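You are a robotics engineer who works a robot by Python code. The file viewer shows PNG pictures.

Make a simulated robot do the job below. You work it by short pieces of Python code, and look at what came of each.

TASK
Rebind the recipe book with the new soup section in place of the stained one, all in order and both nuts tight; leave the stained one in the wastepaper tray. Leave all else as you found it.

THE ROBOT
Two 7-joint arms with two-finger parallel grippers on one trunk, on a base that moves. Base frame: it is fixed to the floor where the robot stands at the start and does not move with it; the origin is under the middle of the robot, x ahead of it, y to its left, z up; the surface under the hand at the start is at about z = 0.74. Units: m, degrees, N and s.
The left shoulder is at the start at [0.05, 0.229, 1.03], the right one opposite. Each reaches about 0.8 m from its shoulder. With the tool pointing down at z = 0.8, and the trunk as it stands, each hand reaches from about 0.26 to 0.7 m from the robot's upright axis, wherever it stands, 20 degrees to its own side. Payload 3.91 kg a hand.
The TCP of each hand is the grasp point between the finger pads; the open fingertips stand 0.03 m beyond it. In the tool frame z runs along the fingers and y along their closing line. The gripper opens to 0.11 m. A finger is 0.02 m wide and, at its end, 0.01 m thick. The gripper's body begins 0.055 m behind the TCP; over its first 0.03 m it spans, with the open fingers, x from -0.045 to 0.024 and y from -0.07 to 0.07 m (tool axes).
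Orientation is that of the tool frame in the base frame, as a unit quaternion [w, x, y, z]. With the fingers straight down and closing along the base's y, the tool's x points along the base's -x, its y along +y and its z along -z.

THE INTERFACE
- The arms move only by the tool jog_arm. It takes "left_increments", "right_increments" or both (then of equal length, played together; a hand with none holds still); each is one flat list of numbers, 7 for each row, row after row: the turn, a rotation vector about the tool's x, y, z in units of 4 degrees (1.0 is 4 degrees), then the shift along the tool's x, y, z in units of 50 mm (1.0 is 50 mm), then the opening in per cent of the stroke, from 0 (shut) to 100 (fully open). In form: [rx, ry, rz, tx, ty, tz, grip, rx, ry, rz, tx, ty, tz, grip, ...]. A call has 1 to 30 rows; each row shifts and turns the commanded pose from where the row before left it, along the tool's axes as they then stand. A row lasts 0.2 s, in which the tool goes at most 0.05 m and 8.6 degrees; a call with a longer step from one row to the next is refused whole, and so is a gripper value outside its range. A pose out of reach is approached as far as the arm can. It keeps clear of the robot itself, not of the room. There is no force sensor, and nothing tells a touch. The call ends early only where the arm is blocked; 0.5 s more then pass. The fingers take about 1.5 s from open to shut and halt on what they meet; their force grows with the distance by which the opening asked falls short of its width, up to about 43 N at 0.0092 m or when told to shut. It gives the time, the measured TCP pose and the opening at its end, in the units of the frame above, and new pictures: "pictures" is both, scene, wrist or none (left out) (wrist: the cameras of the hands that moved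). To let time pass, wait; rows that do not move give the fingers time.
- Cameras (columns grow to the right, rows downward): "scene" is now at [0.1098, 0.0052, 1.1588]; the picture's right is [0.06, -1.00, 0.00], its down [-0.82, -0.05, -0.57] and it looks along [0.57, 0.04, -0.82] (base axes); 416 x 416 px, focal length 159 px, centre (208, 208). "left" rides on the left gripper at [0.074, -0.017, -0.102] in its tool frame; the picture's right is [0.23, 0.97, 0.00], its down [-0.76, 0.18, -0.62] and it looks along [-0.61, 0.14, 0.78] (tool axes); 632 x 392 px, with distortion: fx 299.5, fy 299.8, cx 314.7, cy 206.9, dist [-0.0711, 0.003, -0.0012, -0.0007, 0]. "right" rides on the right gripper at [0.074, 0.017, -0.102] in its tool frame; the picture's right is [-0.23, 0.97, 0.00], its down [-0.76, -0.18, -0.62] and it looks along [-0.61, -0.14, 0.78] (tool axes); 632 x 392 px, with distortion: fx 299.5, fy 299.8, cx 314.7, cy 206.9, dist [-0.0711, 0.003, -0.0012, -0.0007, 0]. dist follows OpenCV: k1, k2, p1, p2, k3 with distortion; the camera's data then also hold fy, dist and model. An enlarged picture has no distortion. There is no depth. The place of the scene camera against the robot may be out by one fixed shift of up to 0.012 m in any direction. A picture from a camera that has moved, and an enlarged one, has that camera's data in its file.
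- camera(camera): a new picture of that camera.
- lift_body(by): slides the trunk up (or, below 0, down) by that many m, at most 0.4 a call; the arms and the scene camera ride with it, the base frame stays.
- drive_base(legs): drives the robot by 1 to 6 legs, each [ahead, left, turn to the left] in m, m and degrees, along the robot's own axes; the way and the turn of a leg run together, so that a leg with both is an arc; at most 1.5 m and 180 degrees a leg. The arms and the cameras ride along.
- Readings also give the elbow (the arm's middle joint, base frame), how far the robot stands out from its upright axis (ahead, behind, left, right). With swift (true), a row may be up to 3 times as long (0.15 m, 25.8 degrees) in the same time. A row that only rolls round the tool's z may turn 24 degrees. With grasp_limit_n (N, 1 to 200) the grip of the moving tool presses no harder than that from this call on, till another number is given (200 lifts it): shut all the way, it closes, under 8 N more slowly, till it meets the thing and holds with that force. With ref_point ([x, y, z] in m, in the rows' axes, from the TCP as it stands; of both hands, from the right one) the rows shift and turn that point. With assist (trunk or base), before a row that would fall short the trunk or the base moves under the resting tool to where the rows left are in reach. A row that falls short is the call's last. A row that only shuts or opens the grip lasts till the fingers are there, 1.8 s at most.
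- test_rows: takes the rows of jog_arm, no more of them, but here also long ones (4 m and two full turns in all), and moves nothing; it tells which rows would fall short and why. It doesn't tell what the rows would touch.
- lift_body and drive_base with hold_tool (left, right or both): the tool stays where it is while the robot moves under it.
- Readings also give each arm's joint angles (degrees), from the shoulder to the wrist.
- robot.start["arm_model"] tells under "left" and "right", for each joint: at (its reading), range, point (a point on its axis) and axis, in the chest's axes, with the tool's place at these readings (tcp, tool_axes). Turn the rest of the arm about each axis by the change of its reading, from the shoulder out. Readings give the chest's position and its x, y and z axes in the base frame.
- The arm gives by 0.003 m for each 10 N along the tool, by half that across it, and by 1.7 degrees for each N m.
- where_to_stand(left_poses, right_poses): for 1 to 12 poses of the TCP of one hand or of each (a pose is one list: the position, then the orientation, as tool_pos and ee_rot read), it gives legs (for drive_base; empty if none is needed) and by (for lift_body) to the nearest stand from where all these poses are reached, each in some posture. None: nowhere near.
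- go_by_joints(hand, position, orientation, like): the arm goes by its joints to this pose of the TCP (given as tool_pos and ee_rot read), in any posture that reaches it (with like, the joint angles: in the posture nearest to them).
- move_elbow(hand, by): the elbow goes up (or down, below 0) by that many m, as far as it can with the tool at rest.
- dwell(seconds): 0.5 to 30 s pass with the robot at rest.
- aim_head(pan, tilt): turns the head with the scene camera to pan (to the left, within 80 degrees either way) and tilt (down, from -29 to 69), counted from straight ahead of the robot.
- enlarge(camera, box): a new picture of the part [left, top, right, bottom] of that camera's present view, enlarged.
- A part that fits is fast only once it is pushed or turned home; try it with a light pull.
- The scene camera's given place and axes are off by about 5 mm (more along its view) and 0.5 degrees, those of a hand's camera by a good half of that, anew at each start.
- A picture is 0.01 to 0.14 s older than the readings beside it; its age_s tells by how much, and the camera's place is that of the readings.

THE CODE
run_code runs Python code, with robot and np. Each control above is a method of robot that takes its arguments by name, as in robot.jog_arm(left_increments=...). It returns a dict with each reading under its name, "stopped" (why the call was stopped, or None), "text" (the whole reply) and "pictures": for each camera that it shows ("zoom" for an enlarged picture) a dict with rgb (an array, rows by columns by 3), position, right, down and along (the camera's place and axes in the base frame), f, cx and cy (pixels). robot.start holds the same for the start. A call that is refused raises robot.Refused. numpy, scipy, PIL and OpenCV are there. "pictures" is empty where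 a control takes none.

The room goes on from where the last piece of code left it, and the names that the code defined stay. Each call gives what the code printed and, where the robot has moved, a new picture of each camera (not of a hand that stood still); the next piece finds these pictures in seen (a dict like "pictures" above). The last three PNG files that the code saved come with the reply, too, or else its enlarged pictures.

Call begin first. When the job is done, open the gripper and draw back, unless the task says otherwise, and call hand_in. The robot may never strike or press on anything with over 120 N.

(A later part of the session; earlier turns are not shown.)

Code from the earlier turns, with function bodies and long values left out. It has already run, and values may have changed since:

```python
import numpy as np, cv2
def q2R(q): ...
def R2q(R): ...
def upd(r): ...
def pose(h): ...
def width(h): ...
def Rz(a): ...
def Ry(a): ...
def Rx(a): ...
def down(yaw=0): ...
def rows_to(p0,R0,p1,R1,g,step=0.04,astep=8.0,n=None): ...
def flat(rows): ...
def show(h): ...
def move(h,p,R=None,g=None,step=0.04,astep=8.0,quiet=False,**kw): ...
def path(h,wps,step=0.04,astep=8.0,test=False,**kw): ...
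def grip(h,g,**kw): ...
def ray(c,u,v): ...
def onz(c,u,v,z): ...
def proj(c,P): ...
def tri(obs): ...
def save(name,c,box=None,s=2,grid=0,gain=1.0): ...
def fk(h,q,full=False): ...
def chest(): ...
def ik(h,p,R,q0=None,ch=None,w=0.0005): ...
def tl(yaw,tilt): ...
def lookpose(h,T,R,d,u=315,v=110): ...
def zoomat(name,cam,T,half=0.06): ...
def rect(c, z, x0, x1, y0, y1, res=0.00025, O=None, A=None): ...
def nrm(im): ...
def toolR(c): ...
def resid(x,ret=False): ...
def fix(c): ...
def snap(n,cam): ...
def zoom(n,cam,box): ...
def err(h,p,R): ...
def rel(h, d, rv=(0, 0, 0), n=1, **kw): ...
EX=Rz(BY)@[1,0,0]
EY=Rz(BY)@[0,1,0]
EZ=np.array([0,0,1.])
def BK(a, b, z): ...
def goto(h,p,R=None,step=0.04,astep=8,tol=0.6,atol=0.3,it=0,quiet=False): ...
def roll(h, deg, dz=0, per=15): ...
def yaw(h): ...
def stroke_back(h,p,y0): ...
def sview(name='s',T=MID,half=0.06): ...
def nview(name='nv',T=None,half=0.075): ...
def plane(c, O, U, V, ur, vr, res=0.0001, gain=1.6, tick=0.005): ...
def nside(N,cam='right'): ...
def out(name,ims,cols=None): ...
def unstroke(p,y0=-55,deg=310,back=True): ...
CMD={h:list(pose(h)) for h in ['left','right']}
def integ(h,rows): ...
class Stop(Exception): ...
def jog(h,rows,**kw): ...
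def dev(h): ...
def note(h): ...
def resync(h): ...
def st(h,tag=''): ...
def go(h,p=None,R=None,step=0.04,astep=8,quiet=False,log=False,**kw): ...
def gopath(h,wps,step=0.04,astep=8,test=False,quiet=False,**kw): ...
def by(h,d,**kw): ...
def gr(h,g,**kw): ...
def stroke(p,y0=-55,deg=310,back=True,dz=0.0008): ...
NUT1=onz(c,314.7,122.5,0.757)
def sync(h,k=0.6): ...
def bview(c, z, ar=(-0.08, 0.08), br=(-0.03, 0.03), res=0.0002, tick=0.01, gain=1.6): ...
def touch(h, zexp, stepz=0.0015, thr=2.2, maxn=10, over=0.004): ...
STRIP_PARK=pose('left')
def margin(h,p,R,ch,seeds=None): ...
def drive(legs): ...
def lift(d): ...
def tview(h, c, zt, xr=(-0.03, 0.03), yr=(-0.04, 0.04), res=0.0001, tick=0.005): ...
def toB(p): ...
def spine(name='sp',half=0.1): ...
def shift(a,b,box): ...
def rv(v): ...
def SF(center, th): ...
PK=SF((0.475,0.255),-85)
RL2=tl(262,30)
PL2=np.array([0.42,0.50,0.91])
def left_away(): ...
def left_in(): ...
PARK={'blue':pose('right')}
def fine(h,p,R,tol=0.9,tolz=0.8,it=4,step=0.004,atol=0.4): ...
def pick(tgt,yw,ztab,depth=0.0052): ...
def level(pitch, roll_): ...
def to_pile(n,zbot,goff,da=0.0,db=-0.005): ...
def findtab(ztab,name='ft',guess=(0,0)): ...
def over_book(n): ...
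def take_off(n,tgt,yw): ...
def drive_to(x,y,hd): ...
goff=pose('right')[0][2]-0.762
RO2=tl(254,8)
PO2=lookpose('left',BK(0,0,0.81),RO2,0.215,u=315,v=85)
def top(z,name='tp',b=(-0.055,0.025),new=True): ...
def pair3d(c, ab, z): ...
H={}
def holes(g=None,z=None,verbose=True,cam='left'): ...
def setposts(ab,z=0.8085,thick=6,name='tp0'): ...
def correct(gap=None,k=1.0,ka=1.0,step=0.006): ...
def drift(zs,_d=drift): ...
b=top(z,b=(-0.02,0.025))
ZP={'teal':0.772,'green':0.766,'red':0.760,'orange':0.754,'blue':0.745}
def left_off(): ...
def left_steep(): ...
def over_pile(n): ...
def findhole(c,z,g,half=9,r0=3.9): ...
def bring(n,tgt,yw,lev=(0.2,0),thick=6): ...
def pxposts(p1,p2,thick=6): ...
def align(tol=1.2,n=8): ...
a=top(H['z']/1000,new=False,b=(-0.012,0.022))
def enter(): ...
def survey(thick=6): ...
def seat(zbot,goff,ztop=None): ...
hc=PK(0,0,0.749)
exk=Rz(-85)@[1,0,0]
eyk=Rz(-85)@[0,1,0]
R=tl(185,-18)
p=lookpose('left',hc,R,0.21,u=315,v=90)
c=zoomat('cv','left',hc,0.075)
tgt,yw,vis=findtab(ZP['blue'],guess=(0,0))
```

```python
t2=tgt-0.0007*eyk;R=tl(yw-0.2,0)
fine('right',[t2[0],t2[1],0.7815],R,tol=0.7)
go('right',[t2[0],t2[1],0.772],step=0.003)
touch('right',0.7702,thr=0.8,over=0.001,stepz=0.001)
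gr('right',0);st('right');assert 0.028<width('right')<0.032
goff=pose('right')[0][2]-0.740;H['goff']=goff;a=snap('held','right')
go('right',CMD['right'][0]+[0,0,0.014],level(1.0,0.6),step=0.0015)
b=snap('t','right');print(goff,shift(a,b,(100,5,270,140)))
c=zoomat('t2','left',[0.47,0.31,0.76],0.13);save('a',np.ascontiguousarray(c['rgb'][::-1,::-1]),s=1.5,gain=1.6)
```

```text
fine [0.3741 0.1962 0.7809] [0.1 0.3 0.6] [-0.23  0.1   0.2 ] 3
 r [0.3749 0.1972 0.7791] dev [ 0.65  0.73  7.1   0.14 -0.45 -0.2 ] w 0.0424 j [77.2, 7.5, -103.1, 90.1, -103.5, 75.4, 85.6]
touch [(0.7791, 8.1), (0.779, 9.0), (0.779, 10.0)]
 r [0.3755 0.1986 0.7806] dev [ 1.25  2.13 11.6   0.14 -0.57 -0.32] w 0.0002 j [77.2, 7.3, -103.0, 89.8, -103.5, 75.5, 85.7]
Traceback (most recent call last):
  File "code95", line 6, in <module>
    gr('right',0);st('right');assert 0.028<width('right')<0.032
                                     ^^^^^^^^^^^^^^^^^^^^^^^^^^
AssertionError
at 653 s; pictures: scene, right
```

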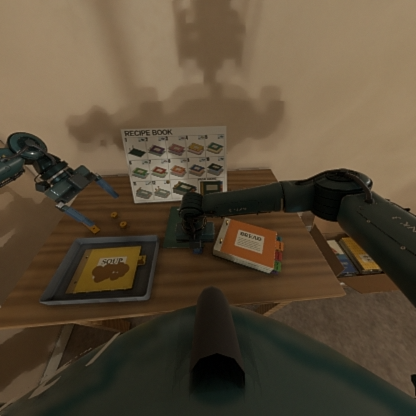

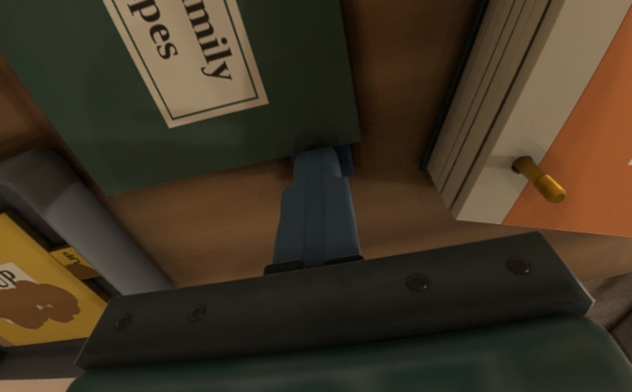

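```python
by('right',[0,0,0.028],step=0.007);sync('right',0.8)
gr('right',38)
tgt2,yw2,vis=findtab(ZP['blue'],guess=(0,0));out('b',[vis]);print(tgt,yw)
```

```text
r [0.3733 0.1963 0.7963] dev [-0.95 -0.17 -0.7   0.22  0.24 -0.32] w 0.0002 j [78.8, 8.1, -101.7, 91.8, -101.6, 77.2, 86.0]
tip -9.1 yc 1.1 w 31.1 edge 10.7 ang 0.38 n 14 [0.3744 0.1963 0.745 ] -174.47
[0.3749 0.1965 0.745 ] -174.32438926078657
at 655 s; pictures: scene, right, b.png
```

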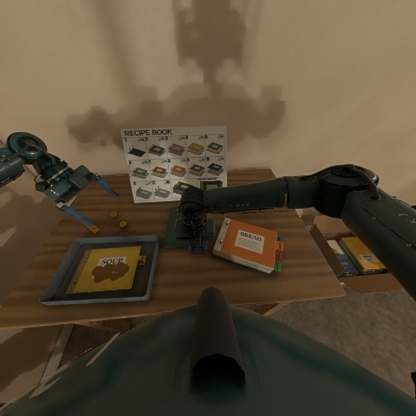

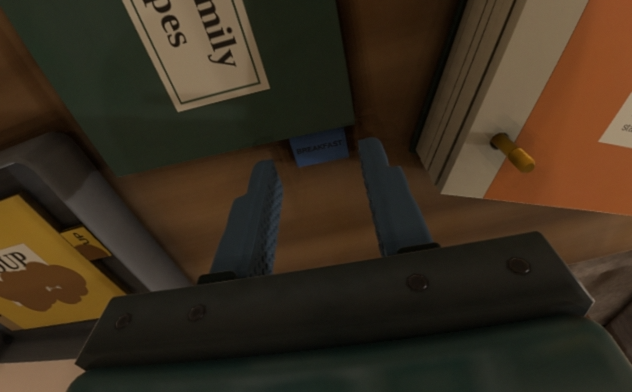

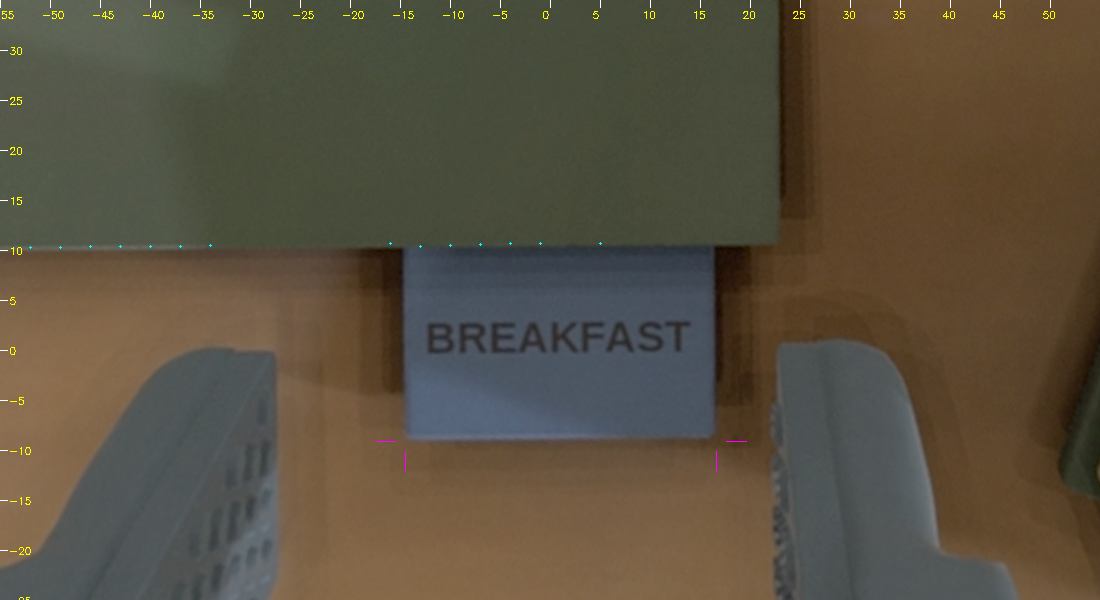

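```python
t2=tgt2-0.0024*eyk;R=tl(yw2-0.1,0)
fine('right',[t2[0],t2[1],0.7825],R,tol=0.7)
go('right',[t2[0],t2[1],0.776],step=0.002)
assert pose('right')[0][2]<0.778
go('right',[t2[0]+0.0005,t2[1],0.772],step=0.002)
touch('right',0.7702,thr=0.8,over=0.001,stepz=0.001)
assert pose('right')[0][2]<0.7712
gr('right',0);st('right');assert 0.028<width('right')<0.032
goff=pose('right')[0][2]-0.740;H['goff']=goff;a=snap('held','right')
go('right',CMD['right'][0]+[0,0,0.014],level(1.0,0.6),step=0.0015)
b=snap('t','right');print(goff,shift(a,b,(100,5,270,140)))
c=zoomat('t2','left',[0.47,0.31,0.76],0.13);save('a',np.ascontiguousarray(c['rgb'][::-1,::-1]),s=1.5,gain=1.6)
```

```text
fine [0.3721 0.1966 0.7824] [-0.1 -0.5  0.1] [-0.13  0.22 -0.3 ] 0
 r [0.3731 0.1967 0.7762] dev [ 1.07  0.59  0.2   0.13 -0.34  0.18] w 0.0417 j [76.8, 7.6, -103.3, 90.4, -103.9, 75.3, 85.6]
 r [0.3739 0.1954 0.7712] dev [ 1.37 -0.71 -0.8   0.13 -0.34  0.18] w 0.0417 j [76.4, 7.5, -103.6, 90.0, -104.3, 74.9, 85.4]
touch [(0.7704, -0.6), (0.7704, 0.4), (0.7703, 1.3)]
 r [0.3735 0.1964 0.7703] dev [ 0.97  0.29  1.3   0.01 -0.23  0.18] w 0.0303 j [76.3, 7.4, -103.7, 89.8, -104.3, 74.9, 85.4]
 r [0.3745 0.1972 0.7829] dev [ 1.97  1.09 -0.1  -0.07 -0.18  0.29] w 0.0303 j [77.5, 8.1, -102.9, 91.6, -104.3, 75.5, 86.3]
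0.030299999999999994 (0.9896263806331217, array([[ 0.9803, -0.0021,  2.9415],
       [-0.0006,  0.9938, -0.2838]], dtype=float32))
at 663 s; pictures: scene, right, a.png
```

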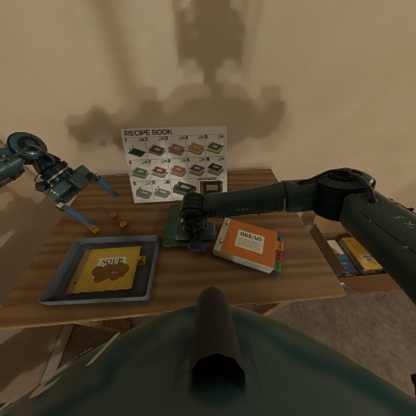

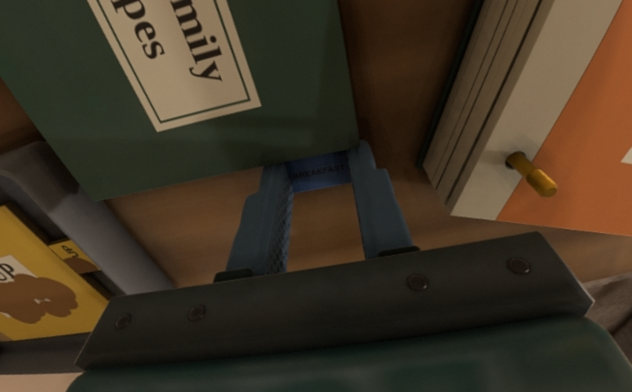

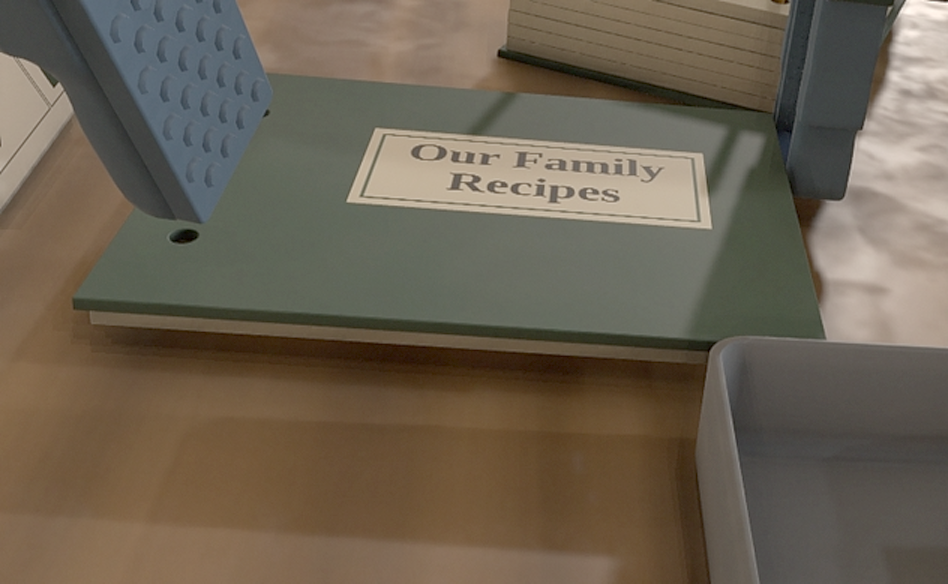

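```python
go('right',[*CMD['right'][0][:2],0.870],level(0.3,0.1),step=0.008,quiet=True)
Rh=Rz(-104.8-(yw2-0.1))@CMD['right'][1]
gopath('right',[(BK(0.053,-0.188-0.035,0.870),Rh)],step=0.015,astep=4,quiet=True);sync('right')
go('right',BK(0.053,-0.188-0.035,0.8175+goff),step=0.006);sync('right')
left_steep();survey(9)
print(shift(a,snap('t','right'),(100,5,270,140)))
```

```text
r [ 0.4177 -0.1217  0.8484] dev [ 0.12  1.48  0.6  -0.08 -0.1  -0.12] w 0.0303 j [90.8, 63.8, -105.3, 113.1, -94.8, 75.4, -20.1]
posts [[-43.8, -0.8], [36.2, 1.2]] 809.2
holes err [[-1.7, 34.4], [-1.7, 34.6]] ang 0.18 gap 7.2 tcp [ 0.4178 -0.1219  0.8484]
(0.9747008284679447, array([[ 0.9752, -0.0025,  3.8199],
       [-0.0007,  0.9919, -0.3849]], dtype=float32))
at 675 s; pictures: scene, right, left, a.png
```

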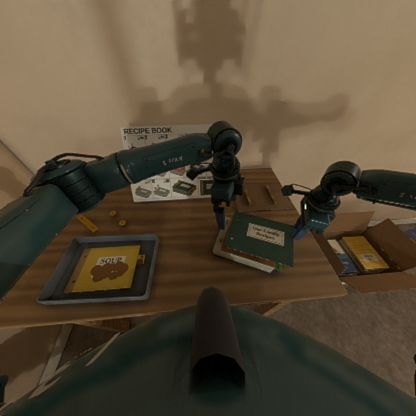

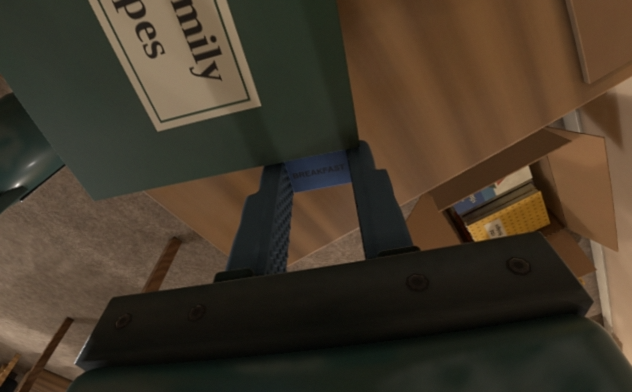

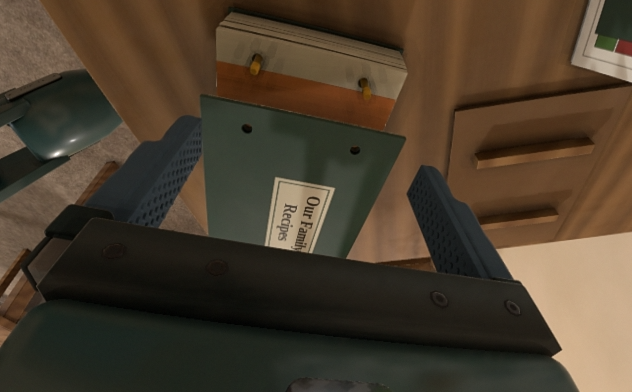

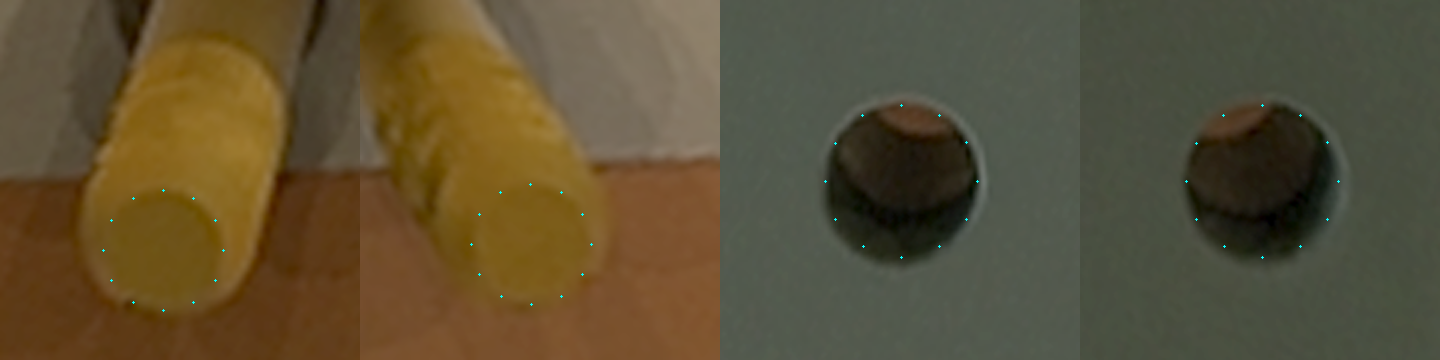

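```python
ok=align()
if ok:
    correct(gap=-2.5,k=0.4,ka=0.2,step=0.002);holes()
    for i in range(6):
        if H['gap']<-9.5: break
        if H['gap']>0 and np.linalg.norm(H['e'],axis=1).max()>1.8: correct(gap=None,k=0.6,ka=0.2,step=0.001)
        else: correct(gap=H['gap']-2.5,k=0.5,ka=0.2,step=0.001)
        holes()
    out('a',[top(H['z']/1000,new=False,b=(-0.012,0.028))])
```

```text
holes err [[1.0, 0.2], [1.0, -0.3]] ang -0.33 gap 4.3 tcp [ 0.4264 -0.0882  0.8446]
holes err [[1.0, 0.3], [1.0, -0.3]] ang -0.41 gap 2.3 tcp [ 0.4273 -0.0882  0.8432]
holes err [[0.1, 0.4], [0.2, -0.1]] ang -0.37 gap -2.0 tcp [ 0.4276 -0.0877  0.8389]
holes err [[0.6, 0.3], [0.6, -0.2]] ang -0.33 gap -4.4 tcp [ 0.4267 -0.0878  0.8351]
holes err [[0.5, 0.3], [0.5, -0.3]] ang -0.41 gap -7.9 tcp [ 0.4281 -0.0885  0.8329]
holes err [[-0.9, -0.0], [-0.9, -0.2]] ang -0.13 gap -9.1 tcp [ 0.4265 -0.0892  0.8303]
holes err [[-0.7, -1.2], [-0.7, -1.0]] ang 0.20 gap -10.1 tcp [ 0.4266 -0.0866  0.8304]
at 681 s; pictures: scene, right, a.png
```

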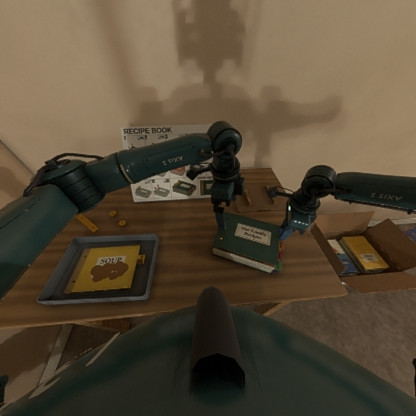

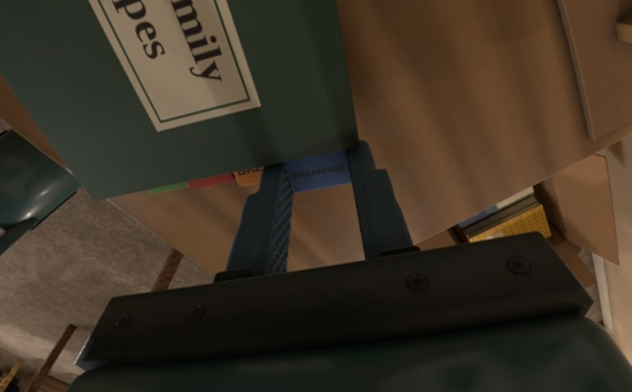

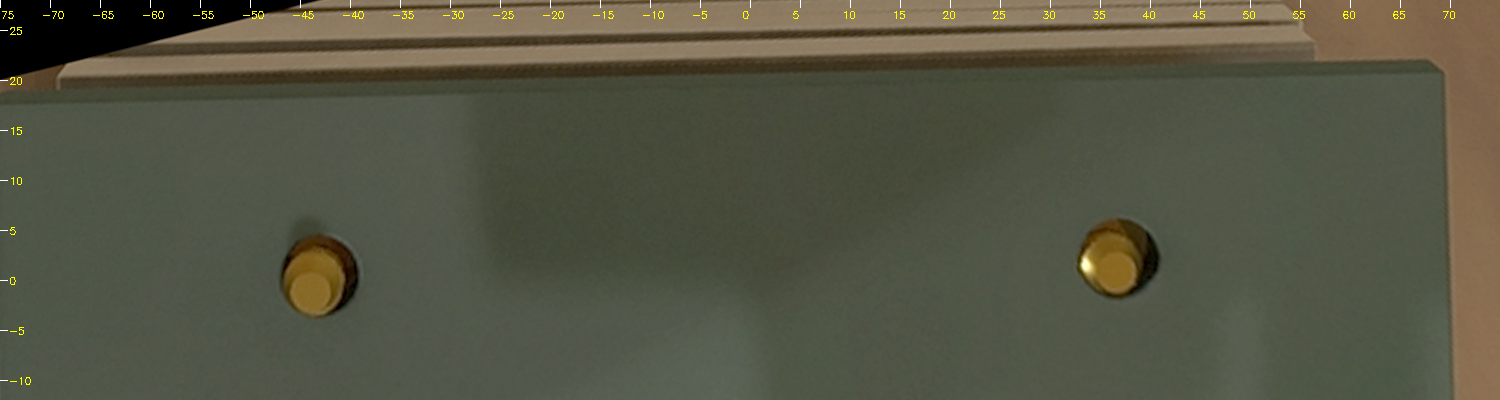

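```python
by('right',-0.0006*EY-0.0003*EX+[0,0,-0.003],step=0.0015)
zc=0.786+H['goff']
go('right',[*CMD['right'][0][:2],zc+0.003-dev('right')[2]/1000*0.7],step=0.002)
for i in range(6):
    if pose('right')[0][2]<zc+0.0012: break
    by('right',[0,0,-0.001],quiet=True)
st('right');print(zc)
gr('right',38)
by('right',-0.003*EY+[0,0,0.001],step=0.002,quiet=True)
by('right',[0,0,0.015],step=0.005,quiet=True)
out('a',[top(0.795,b=(-0.02,0.035))])
go('right',[*CMD['right'][0][:2],0.87],quiet=True);sync('right')
```

```text
r [ 0.4272 -0.0896  0.8265] dev [ 1.83 -0.11  0.63  0.11 -0.22  0.07] w 0.0302 j [87.3, 57.1, -105.1, 110.2, -96.9, 73.0, -15.6]
 r [ 0.4261 -0.0898  0.8189] dev [ 0.73 -0.31  0.04  0.2  -0.15  0.07] w 0.0302 j [86.5, 57.0, -105.4, 109.9, -97.5, 72.1, -15.7]
 r [ 0.4253 -0.0881  0.8172] dev [-0.07  1.39  0.34  0.54 -0.03  0.08] w 0.0303 j [86.2, 57.0, -105.3, 109.6, -97.3, 71.9, -16.0]
0.8163
at 687 s; pictures: scene, right, a.png
```

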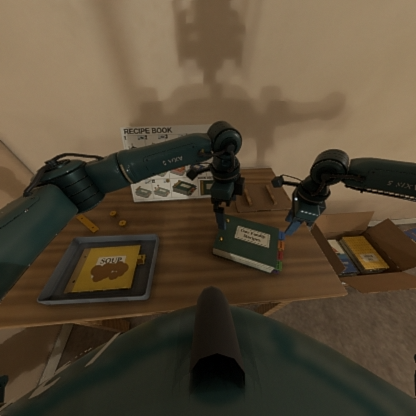

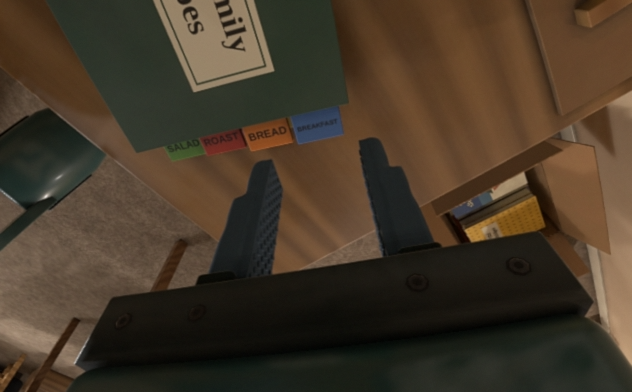

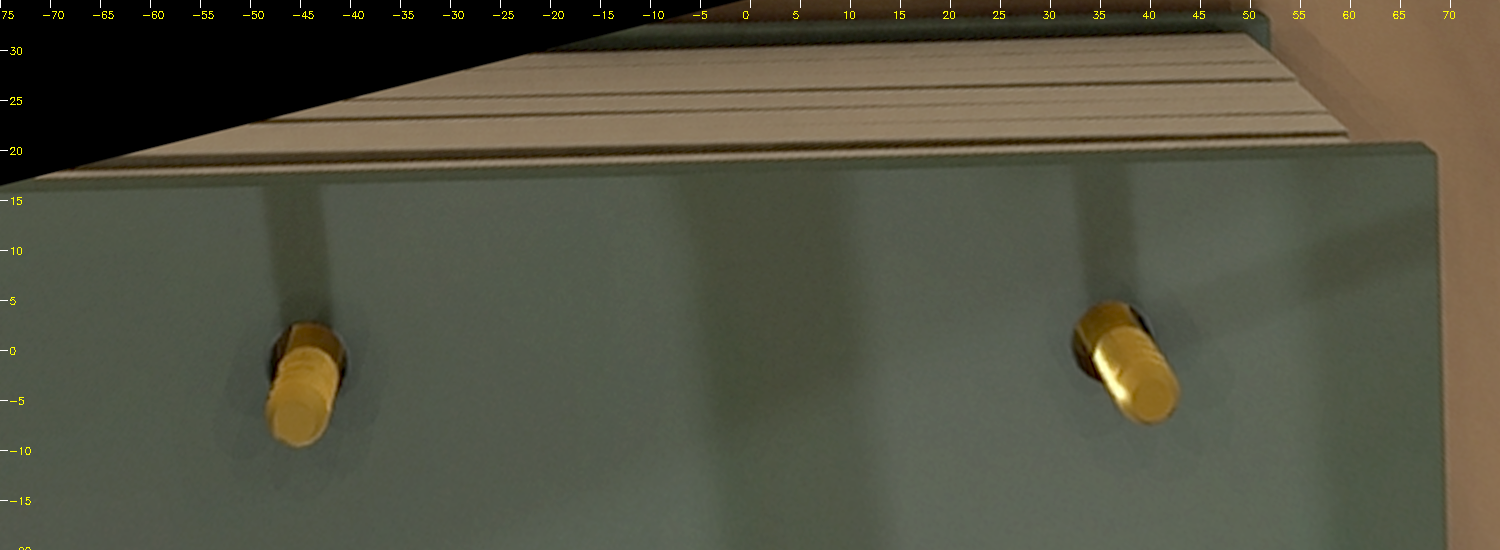

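```python
go('left',PO2+[0,0.12,0.03],RO2,quiet=True)
gr('left',32)
go('left',[0.44,0.40,0.92],tl(254,0),quiet=True)
roll('left',60-254,per=24);sync('left')
sp=STRIP_PARK[0]
go('left',[sp[0],sp[1],0.86],tl(60,0),quiet=True);sync('left')
go('left',[sp[0],sp[1],0.80],step=0.02);sync('left')
def wview(c,O,yawd,z,xr,yr,res=0.0001,tick=0.005):
    return plane(c,[O[0],O[1],z],Rz(yawd)@[1,0,0],Rz(yawd)@[0,1,0],xr,yr,res,1.6,tick)
c=zoomat('t2','left',[sp[0],sp[1],0.743],0.12)
out('a',[wview(c,sp,60,0.743,(-0.075,0.075),(-0.02,0.02))])
```

```text
l [0.4526 0.65   0.7997] dev [-1.3   0.6  -0.3  -0.    0.05  0.04] w 0.0352 j [68.4, 58.4, -79.3, 62.9, -96.4, 78.0, -120.9]
at 697 s; pictures: scene, left, a.png
```

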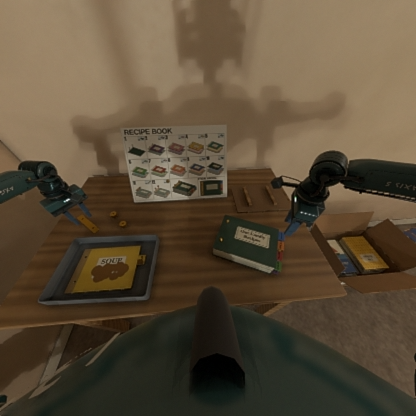

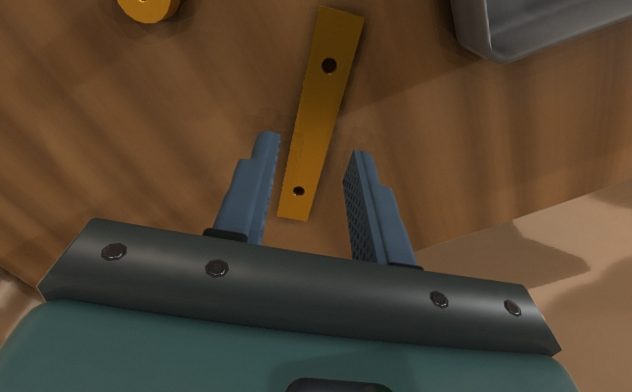

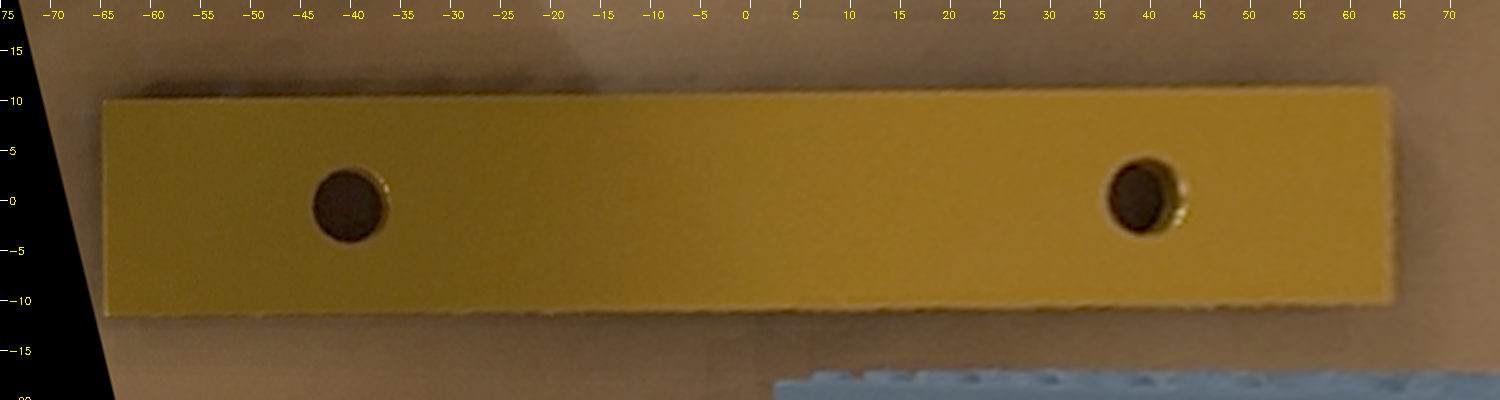

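```python
fine('left',[sp[0],sp[1],0.777],tl(60.6,0),step=0.008)
go('left',[sp[0],sp[1],0.773],step=0.002,quiet=True)
touch('left',0.7702,thr=0.8,over=0.001,stepz=0.001)
assert pose('left')[0][2]<0.7715
gr('left',0);st('left');assert 0.019<width('left')<0.023
SG=pose('left')[0][2]-0.740
by('left',[0,0,0.015],step=0.004,quiet=True);by('left',[0,0,0.09],step=0.02);sync('left')
Rp=tl(62,34);tip=BK(0,-0.150,0.795)
pp=tip-0.03*Rp[:,2]+[0,0,0.01*np.sin(np.radians(34))]
for R_ in (Rp,tl(50,34),tl(40,30)):
    for q0 in ([85,65,-105,125,-140,40,-130],[100,65,-130,125,-110,30,-150]): print(ik('right',pp,R_,q0))
```

```text
fine [0.4544 0.6497 0.7771] [-0.5 -0.3 -0.1] [ 0.06 -0.1   0.03] 0
touch [(0.7722, 0.2), (0.7709, -0.1), (0.7699, -0.1), (0.7696, 0.6)]
 l [0.4548 0.6503 0.7696] dev [0.9  0.9  0.6  0.1  0.06 0.17] w 0.0208 j [68.0, 56.6, -83.5, 59.7, -94.4, 73.6, -121.4]
 l [0.4541 0.651  0.8733] dev [ 0.2   1.6  -0.7  -0.06  0.1   0.17] w 0.0208 j [78.0, 61.6, -80.4, 67.9, -94.8, 86.9, -118.5]
(array([ 112.7,   66.6, -146. ,  127.4, -111.5,   23.3, -171. ]), 0.0001, 0.12)
(array([ 112.7,   66.6, -146. ,  127.4, -111.5,   23.3, -171. ]), 0.0001, 0.12)
(array([  84.2,   74.2, -114.1,  131.2, -126.9,   37.4, -154. ]), 0.0, 0.0)
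(array([  98.2,   71.6, -129.8,  131.2, -129.1,   33.5, -148.8]), 0.0, 0.0)
(array([  83.2,   71.1, -111.9,  133.1, -132.5,   46.9, -137.9]), 0.0, 0.0)
(array([  96.6,   68.5, -126.9,  133.1, -134.1,   43. , -132.7]), 0.0, 0.0)
at 704 s; pictures: scene, left
```

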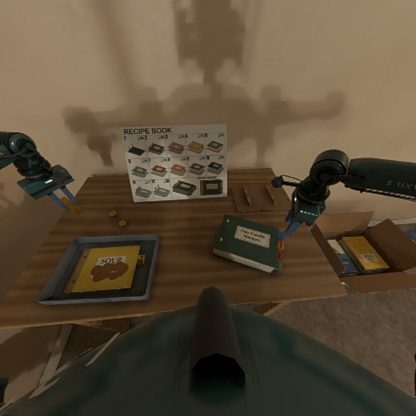

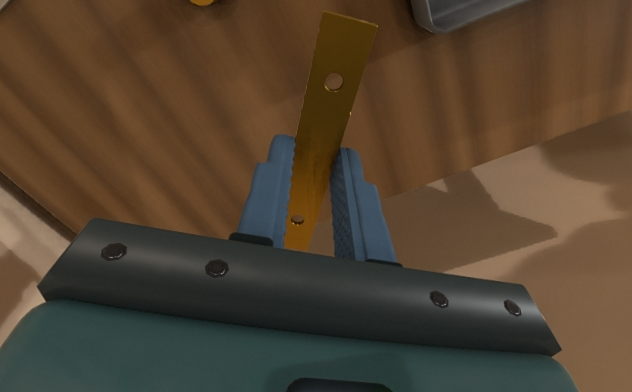

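```python
gr('right',0)
go('right',BK(0.03,-0.2,0.89),tl(-105,0),quiet=True)
roll('right',125,per=22);sync('right')
Rp=tl(50,36);tip=BK(0.028,-0.155,0.795)
pp=tip-0.03*Rp[:,2]+[0,0,0.01*np.sin(np.radians(36))]
go('right',pp+[0,0,0.03],Rp);sync('right')
go('right',pp+[0,0,0.008],step=0.008);sync('right')
go('right',pp+[0,0,-0.004],step=0.003)
RS=tl(-14.8,0)
gopath('left',[([0.44,0.40,0.875],tl(25,0)),(BK(-0.003,0.025,0.875),RS)],step=0.03);sync('left')
go('left',BK(-0.003,0.025,0.8085+0.007+SG),step=0.01);sync('left')
c=zoomat('tp0','left',BK(-0.003,0.008,0.812),0.10)
out('a',[bview(c,0.8085,(-0.075,0.075),(-0.015,0.015),0.0001,0.005),bview(c,0.8185,(-0.075,0.075),(0.01,0.04),0.0001,0.005)],cols=1)
```

```text
r [ 0.3998 -0.0647  0.8553] dev [-1.41 -0.28  0.15 -0.47 -0.25  0.33] w 0.0 j [79.4, 77.2, -103.0, 129.5, -117.0, 38.7, -164.5]
 r [ 0.4021 -0.0644  0.8338] dev [ 0.89  0.02  0.65 -0.01  0.02 -0.18] w 0.0 j [76.5, 75.5, -104.0, 127.2, -120.8, 36.1, -162.7]
 r [ 0.4022 -0.0626  0.8254] dev [ 0.99  1.82  4.25  0.12 -0.33  0.03] w 0.0 j [74.9, 75.0, -104.2, 126.4, -123.1, 34.7, -161.7]
 l [0.4325 0.1288 0.8753] dev [-0.49 -1.79  0.3  -0.14 -0.21 -0.02] w 0.0208 j [80.3, 8.1, -87.7, 85.2, -99.9, 89.9, -123.0]
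 l [0.4318 0.1302 0.8455] dev [-1.19 -0.39  0.4  -0.06 -0.08  0.11] w 0.0208 j [77.8, 8.2, -89.7, 84.1, -102.1, 87.1, -123.7]
at 716 s; pictures: scene, right, left, a.png
```

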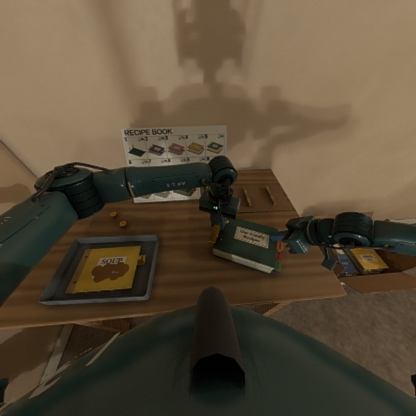

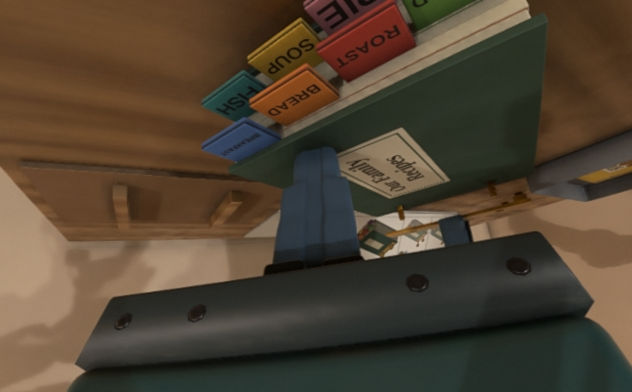

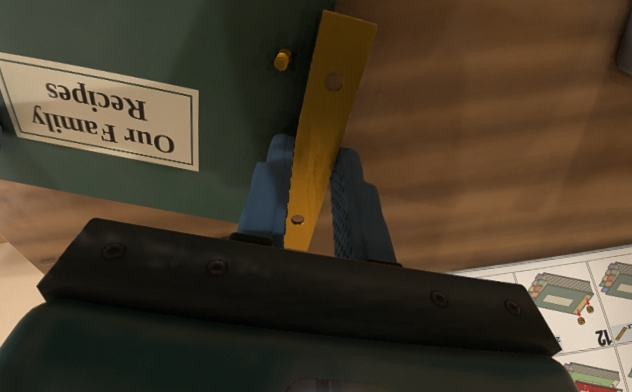

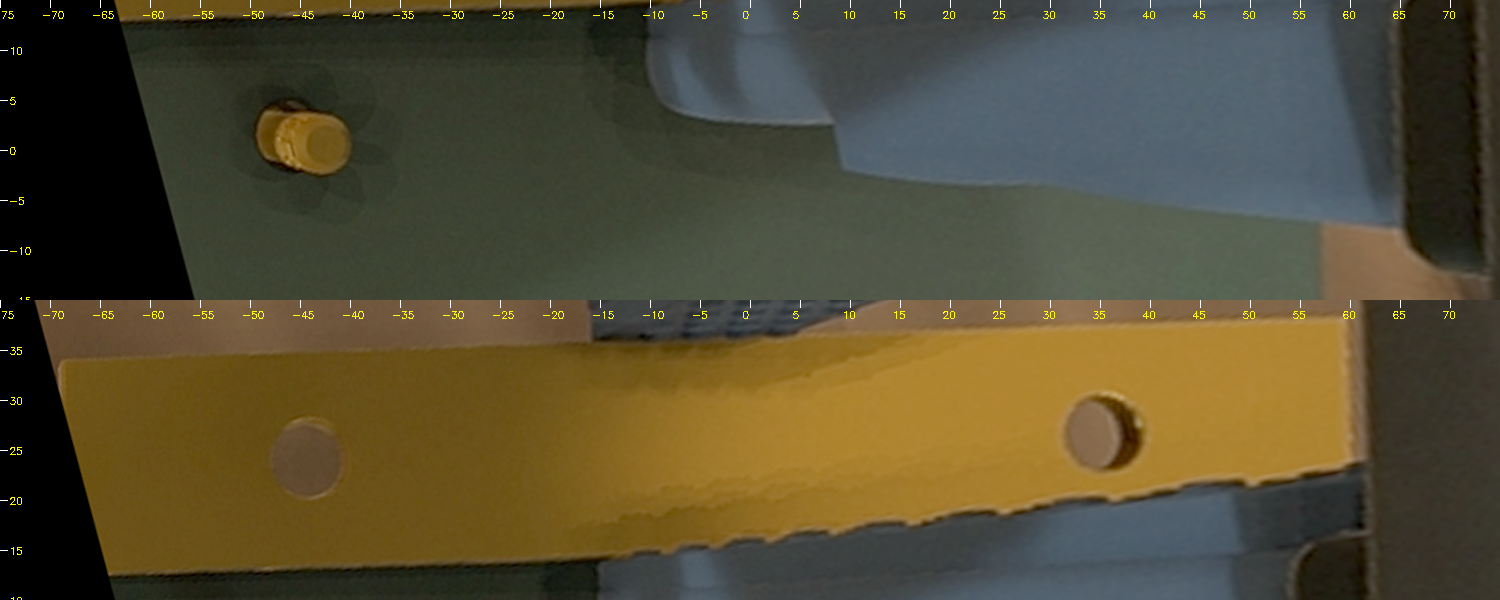

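```python
def lcorr(da,db,dz,ang=0,about=(-0.043,0.0),step=0.005):
    p,R=CMD['left'];m=BK(about[0],about[1],p[2]);Q=Rz(ang)
    go('left',m+Q@(p-m)+da/1000*EX+db/1000*EY+[0,0,dz/1000],Q@R,step=step)
def sview_():
    c=zoomat('tp','left',BK(-0.003,0.0,0.812),0.10);zt=pose('left')[0][2]-SG+0.003
    r=zoomat('ns','right',BK(-0.003,0,0.806),0.07)
    print('strip top',zt)
    out('a',[bview(c,zt,(-0.06,0.06),(-0.012,0.014),0.0001,0.005),plane(r,BK(0,0.001,0),EX,EZ,(-0.06,0.06),(0.79,0.825),0.0001,1.6,0.005)],cols=1)
lcorr(1.7,-23.6,-4.0,-0.45,(-0.0443,0.0242));sview_()
```

```text
l [0.4271 0.108  0.8402] dev [-0.14  1.09 -1.14 -0.04 -0.15  0.14] w 0.0208 j [77.3, 4.5, -90.2, 81.9, -102.6, 86.8, -122.6]
strip top 0.8136
at 718 s; pictures: scene, left, a.png
```

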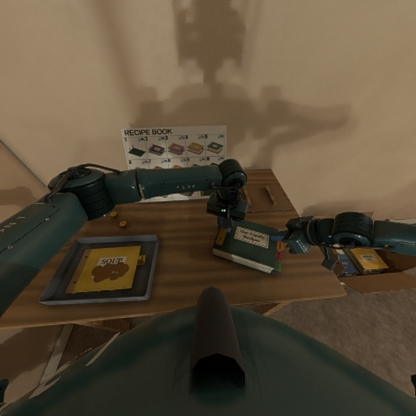

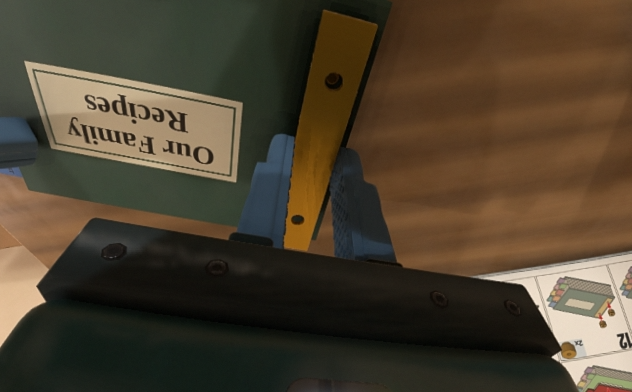

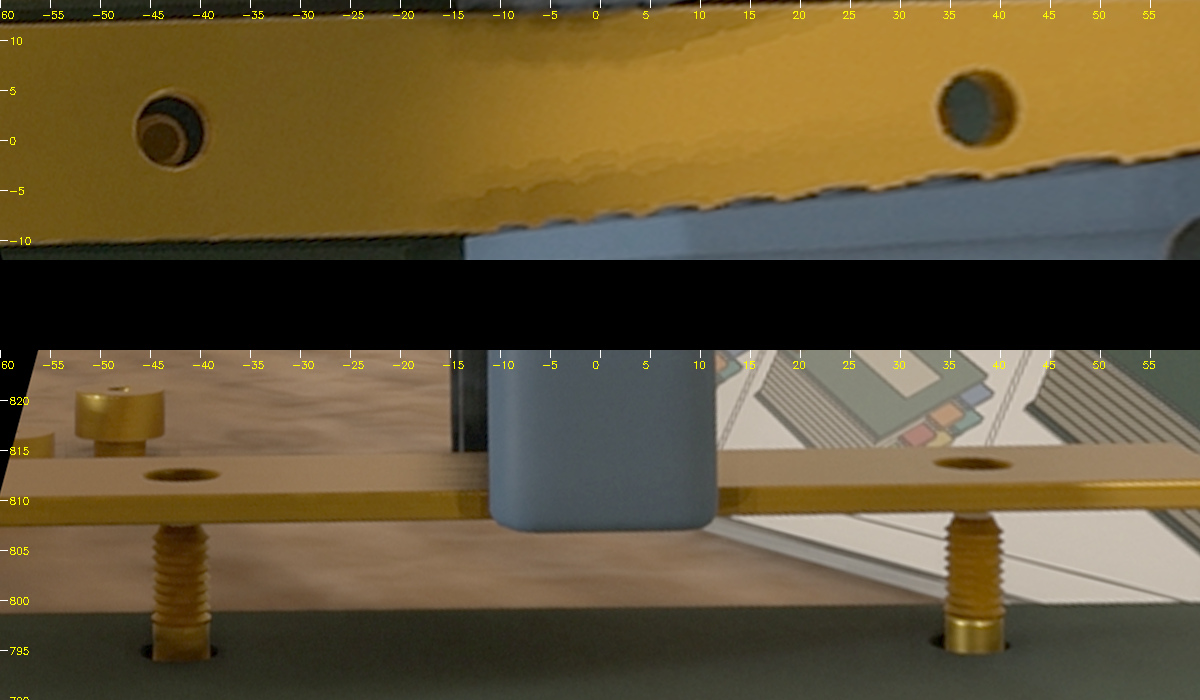

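```python
lcorr(0,-0.2,-5.5,step=0.002);sview_()
```

```text
l [0.427  0.1078 0.8363] dev [-0.18  1.08  0.46 -0.04 -0.15  0.14] w 0.0208 j [76.9, 4.3, -90.6, 81.2, -102.9, 86.3, -122.9]
strip top 0.8097000000000001
at 719 s; pictures: scene, left, a.png
```

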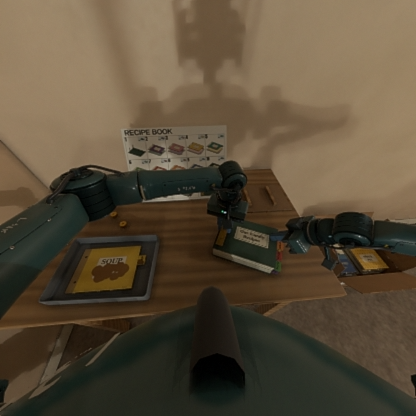

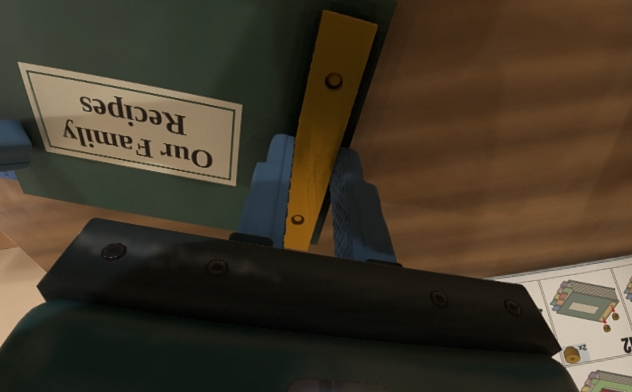

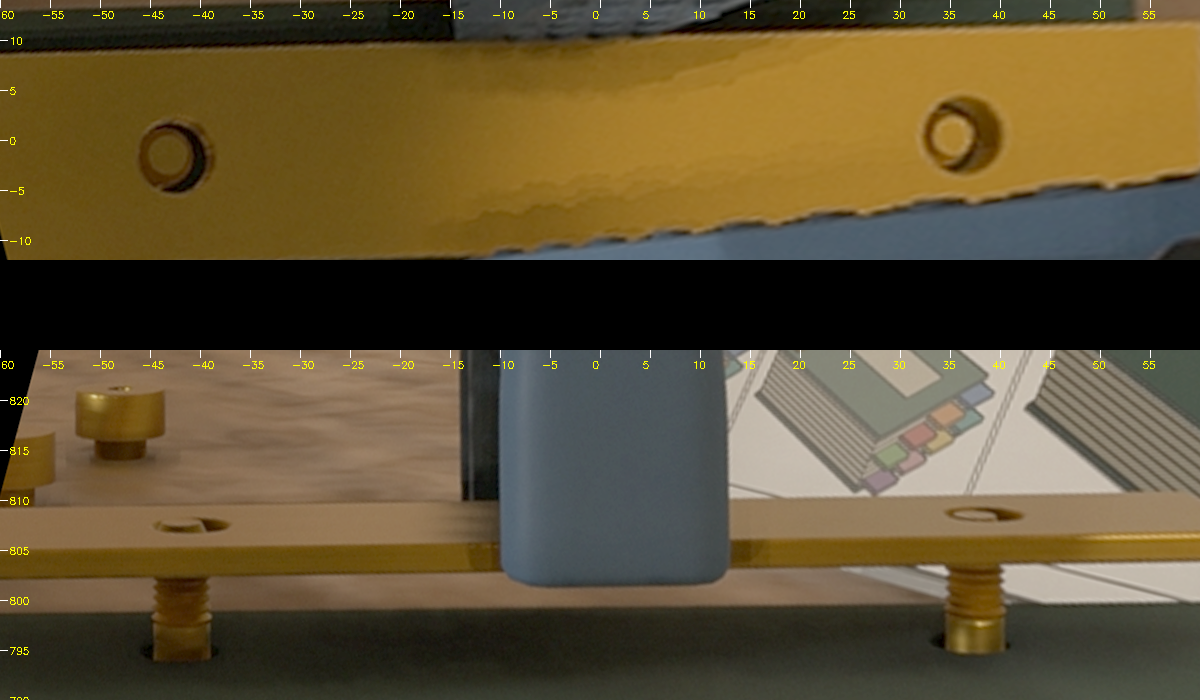

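```python
lcorr(-0.5,0,-8,step=0.002)
touch('left',0.795+SG+0.0005,thr=1.2,over=0.0015,stepz=0.001)
gr('left',32);by('left',[0,0,0.012],step=0.004,quiet=True);by('left',[0,0,0.04]);sync('left')
r=zoomat('ns','right',BK(-0.003,0,0.806),0.07);c=zoomat('tp','left',BK(-0.003,0.0,0.808),0.10)
out('a',[plane(r,BK(0,0.001,0),EX,EZ,(-0.075,0.075),(0.788,0.815),0.0001,1.6,0.005),bview(c,0.8085,(-0.075,0.075),(-0.015,0.02),0.0001,0.005)],cols=1)
```

```text
l [0.4276 0.1077 0.8274] dev [ 0.9   0.84 -0.44  0.08 -0.16  0.02] w 0.0208 j [76.2, 4.1, -91.2, 80.8, -103.5, 85.5, -122.9]
touch [(0.8276, 0.8), (0.8275, 1.7), (0.8271, 2.3), (0.8277, 3.9), (0.8277, 4.9)]
 l [0.426  0.1071 0.8744] dev [-0.7   0.24 -0.44  0.33  0.03 -0.2 ] w 0.0349 j [80.6, 4.2, -88.2, 82.6, -99.6, 90.0, -122.1]
at 726 s; pictures: scene, left, a.png
```

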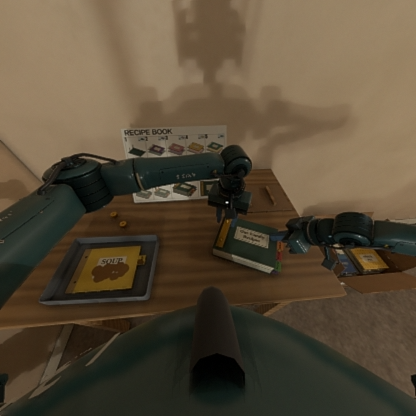

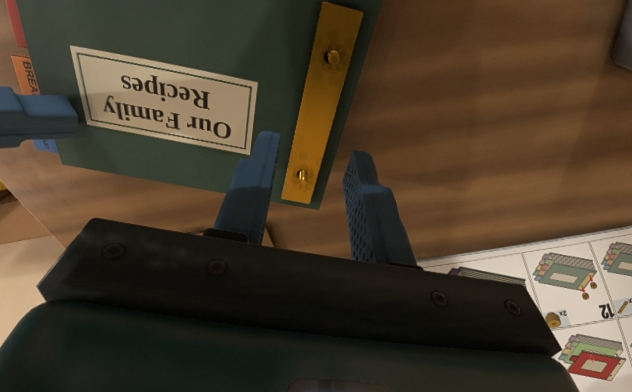

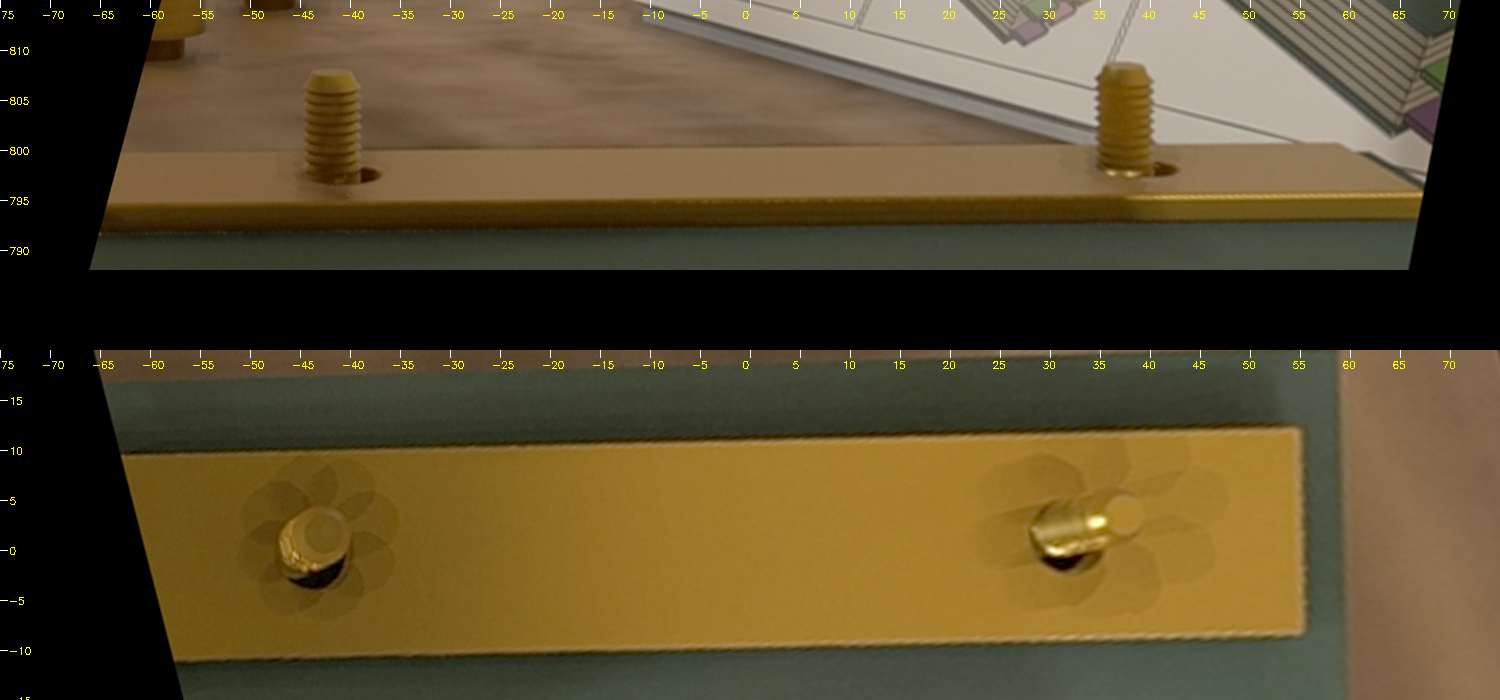

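```python
def over_nut(N,y=20):
    gr('left',40)
    gopath('left',[([0.44,0.35,0.89],tl(y,0)),([N[0],N[1],0.85],tl(y,0))],quiet=True);sync('left')
    go('left',[N[0],N[1],0.80],step=0.02);sync('left')
    c=zoomat('t2','left',[N[0],N[1],0.757],0.04)
    b=toB(np.array([N[0],N[1],0]))*1000
    q,v=findhole(c,0.757,b[:2],half=8,r0=3.2);out('a',[v,bview(c,0.757,((b[0]-18)/1000,(b[0]+18)/1000),((b[1]-18)/1000,(b[1]+18)/1000),0.0001,0.005)])
    W=BK(q[0]/1000,q[1]/1000,0.757);print(W,N);return W
W=over_nut(NUT1)
```

```text
l [0.4538 0.4984 0.7994] dev [-0.42 -0.63 -0.6   0.06  0.08 -0.17] w 0.0442 j [69.3, 53.6, -83.8, 84.5, -101.1, 78.4, -133.7]
[0.4553 0.4991 0.757 ] [0.4542 0.499  0.757 ]
at 730 s; pictures: scene, left, a.png
```

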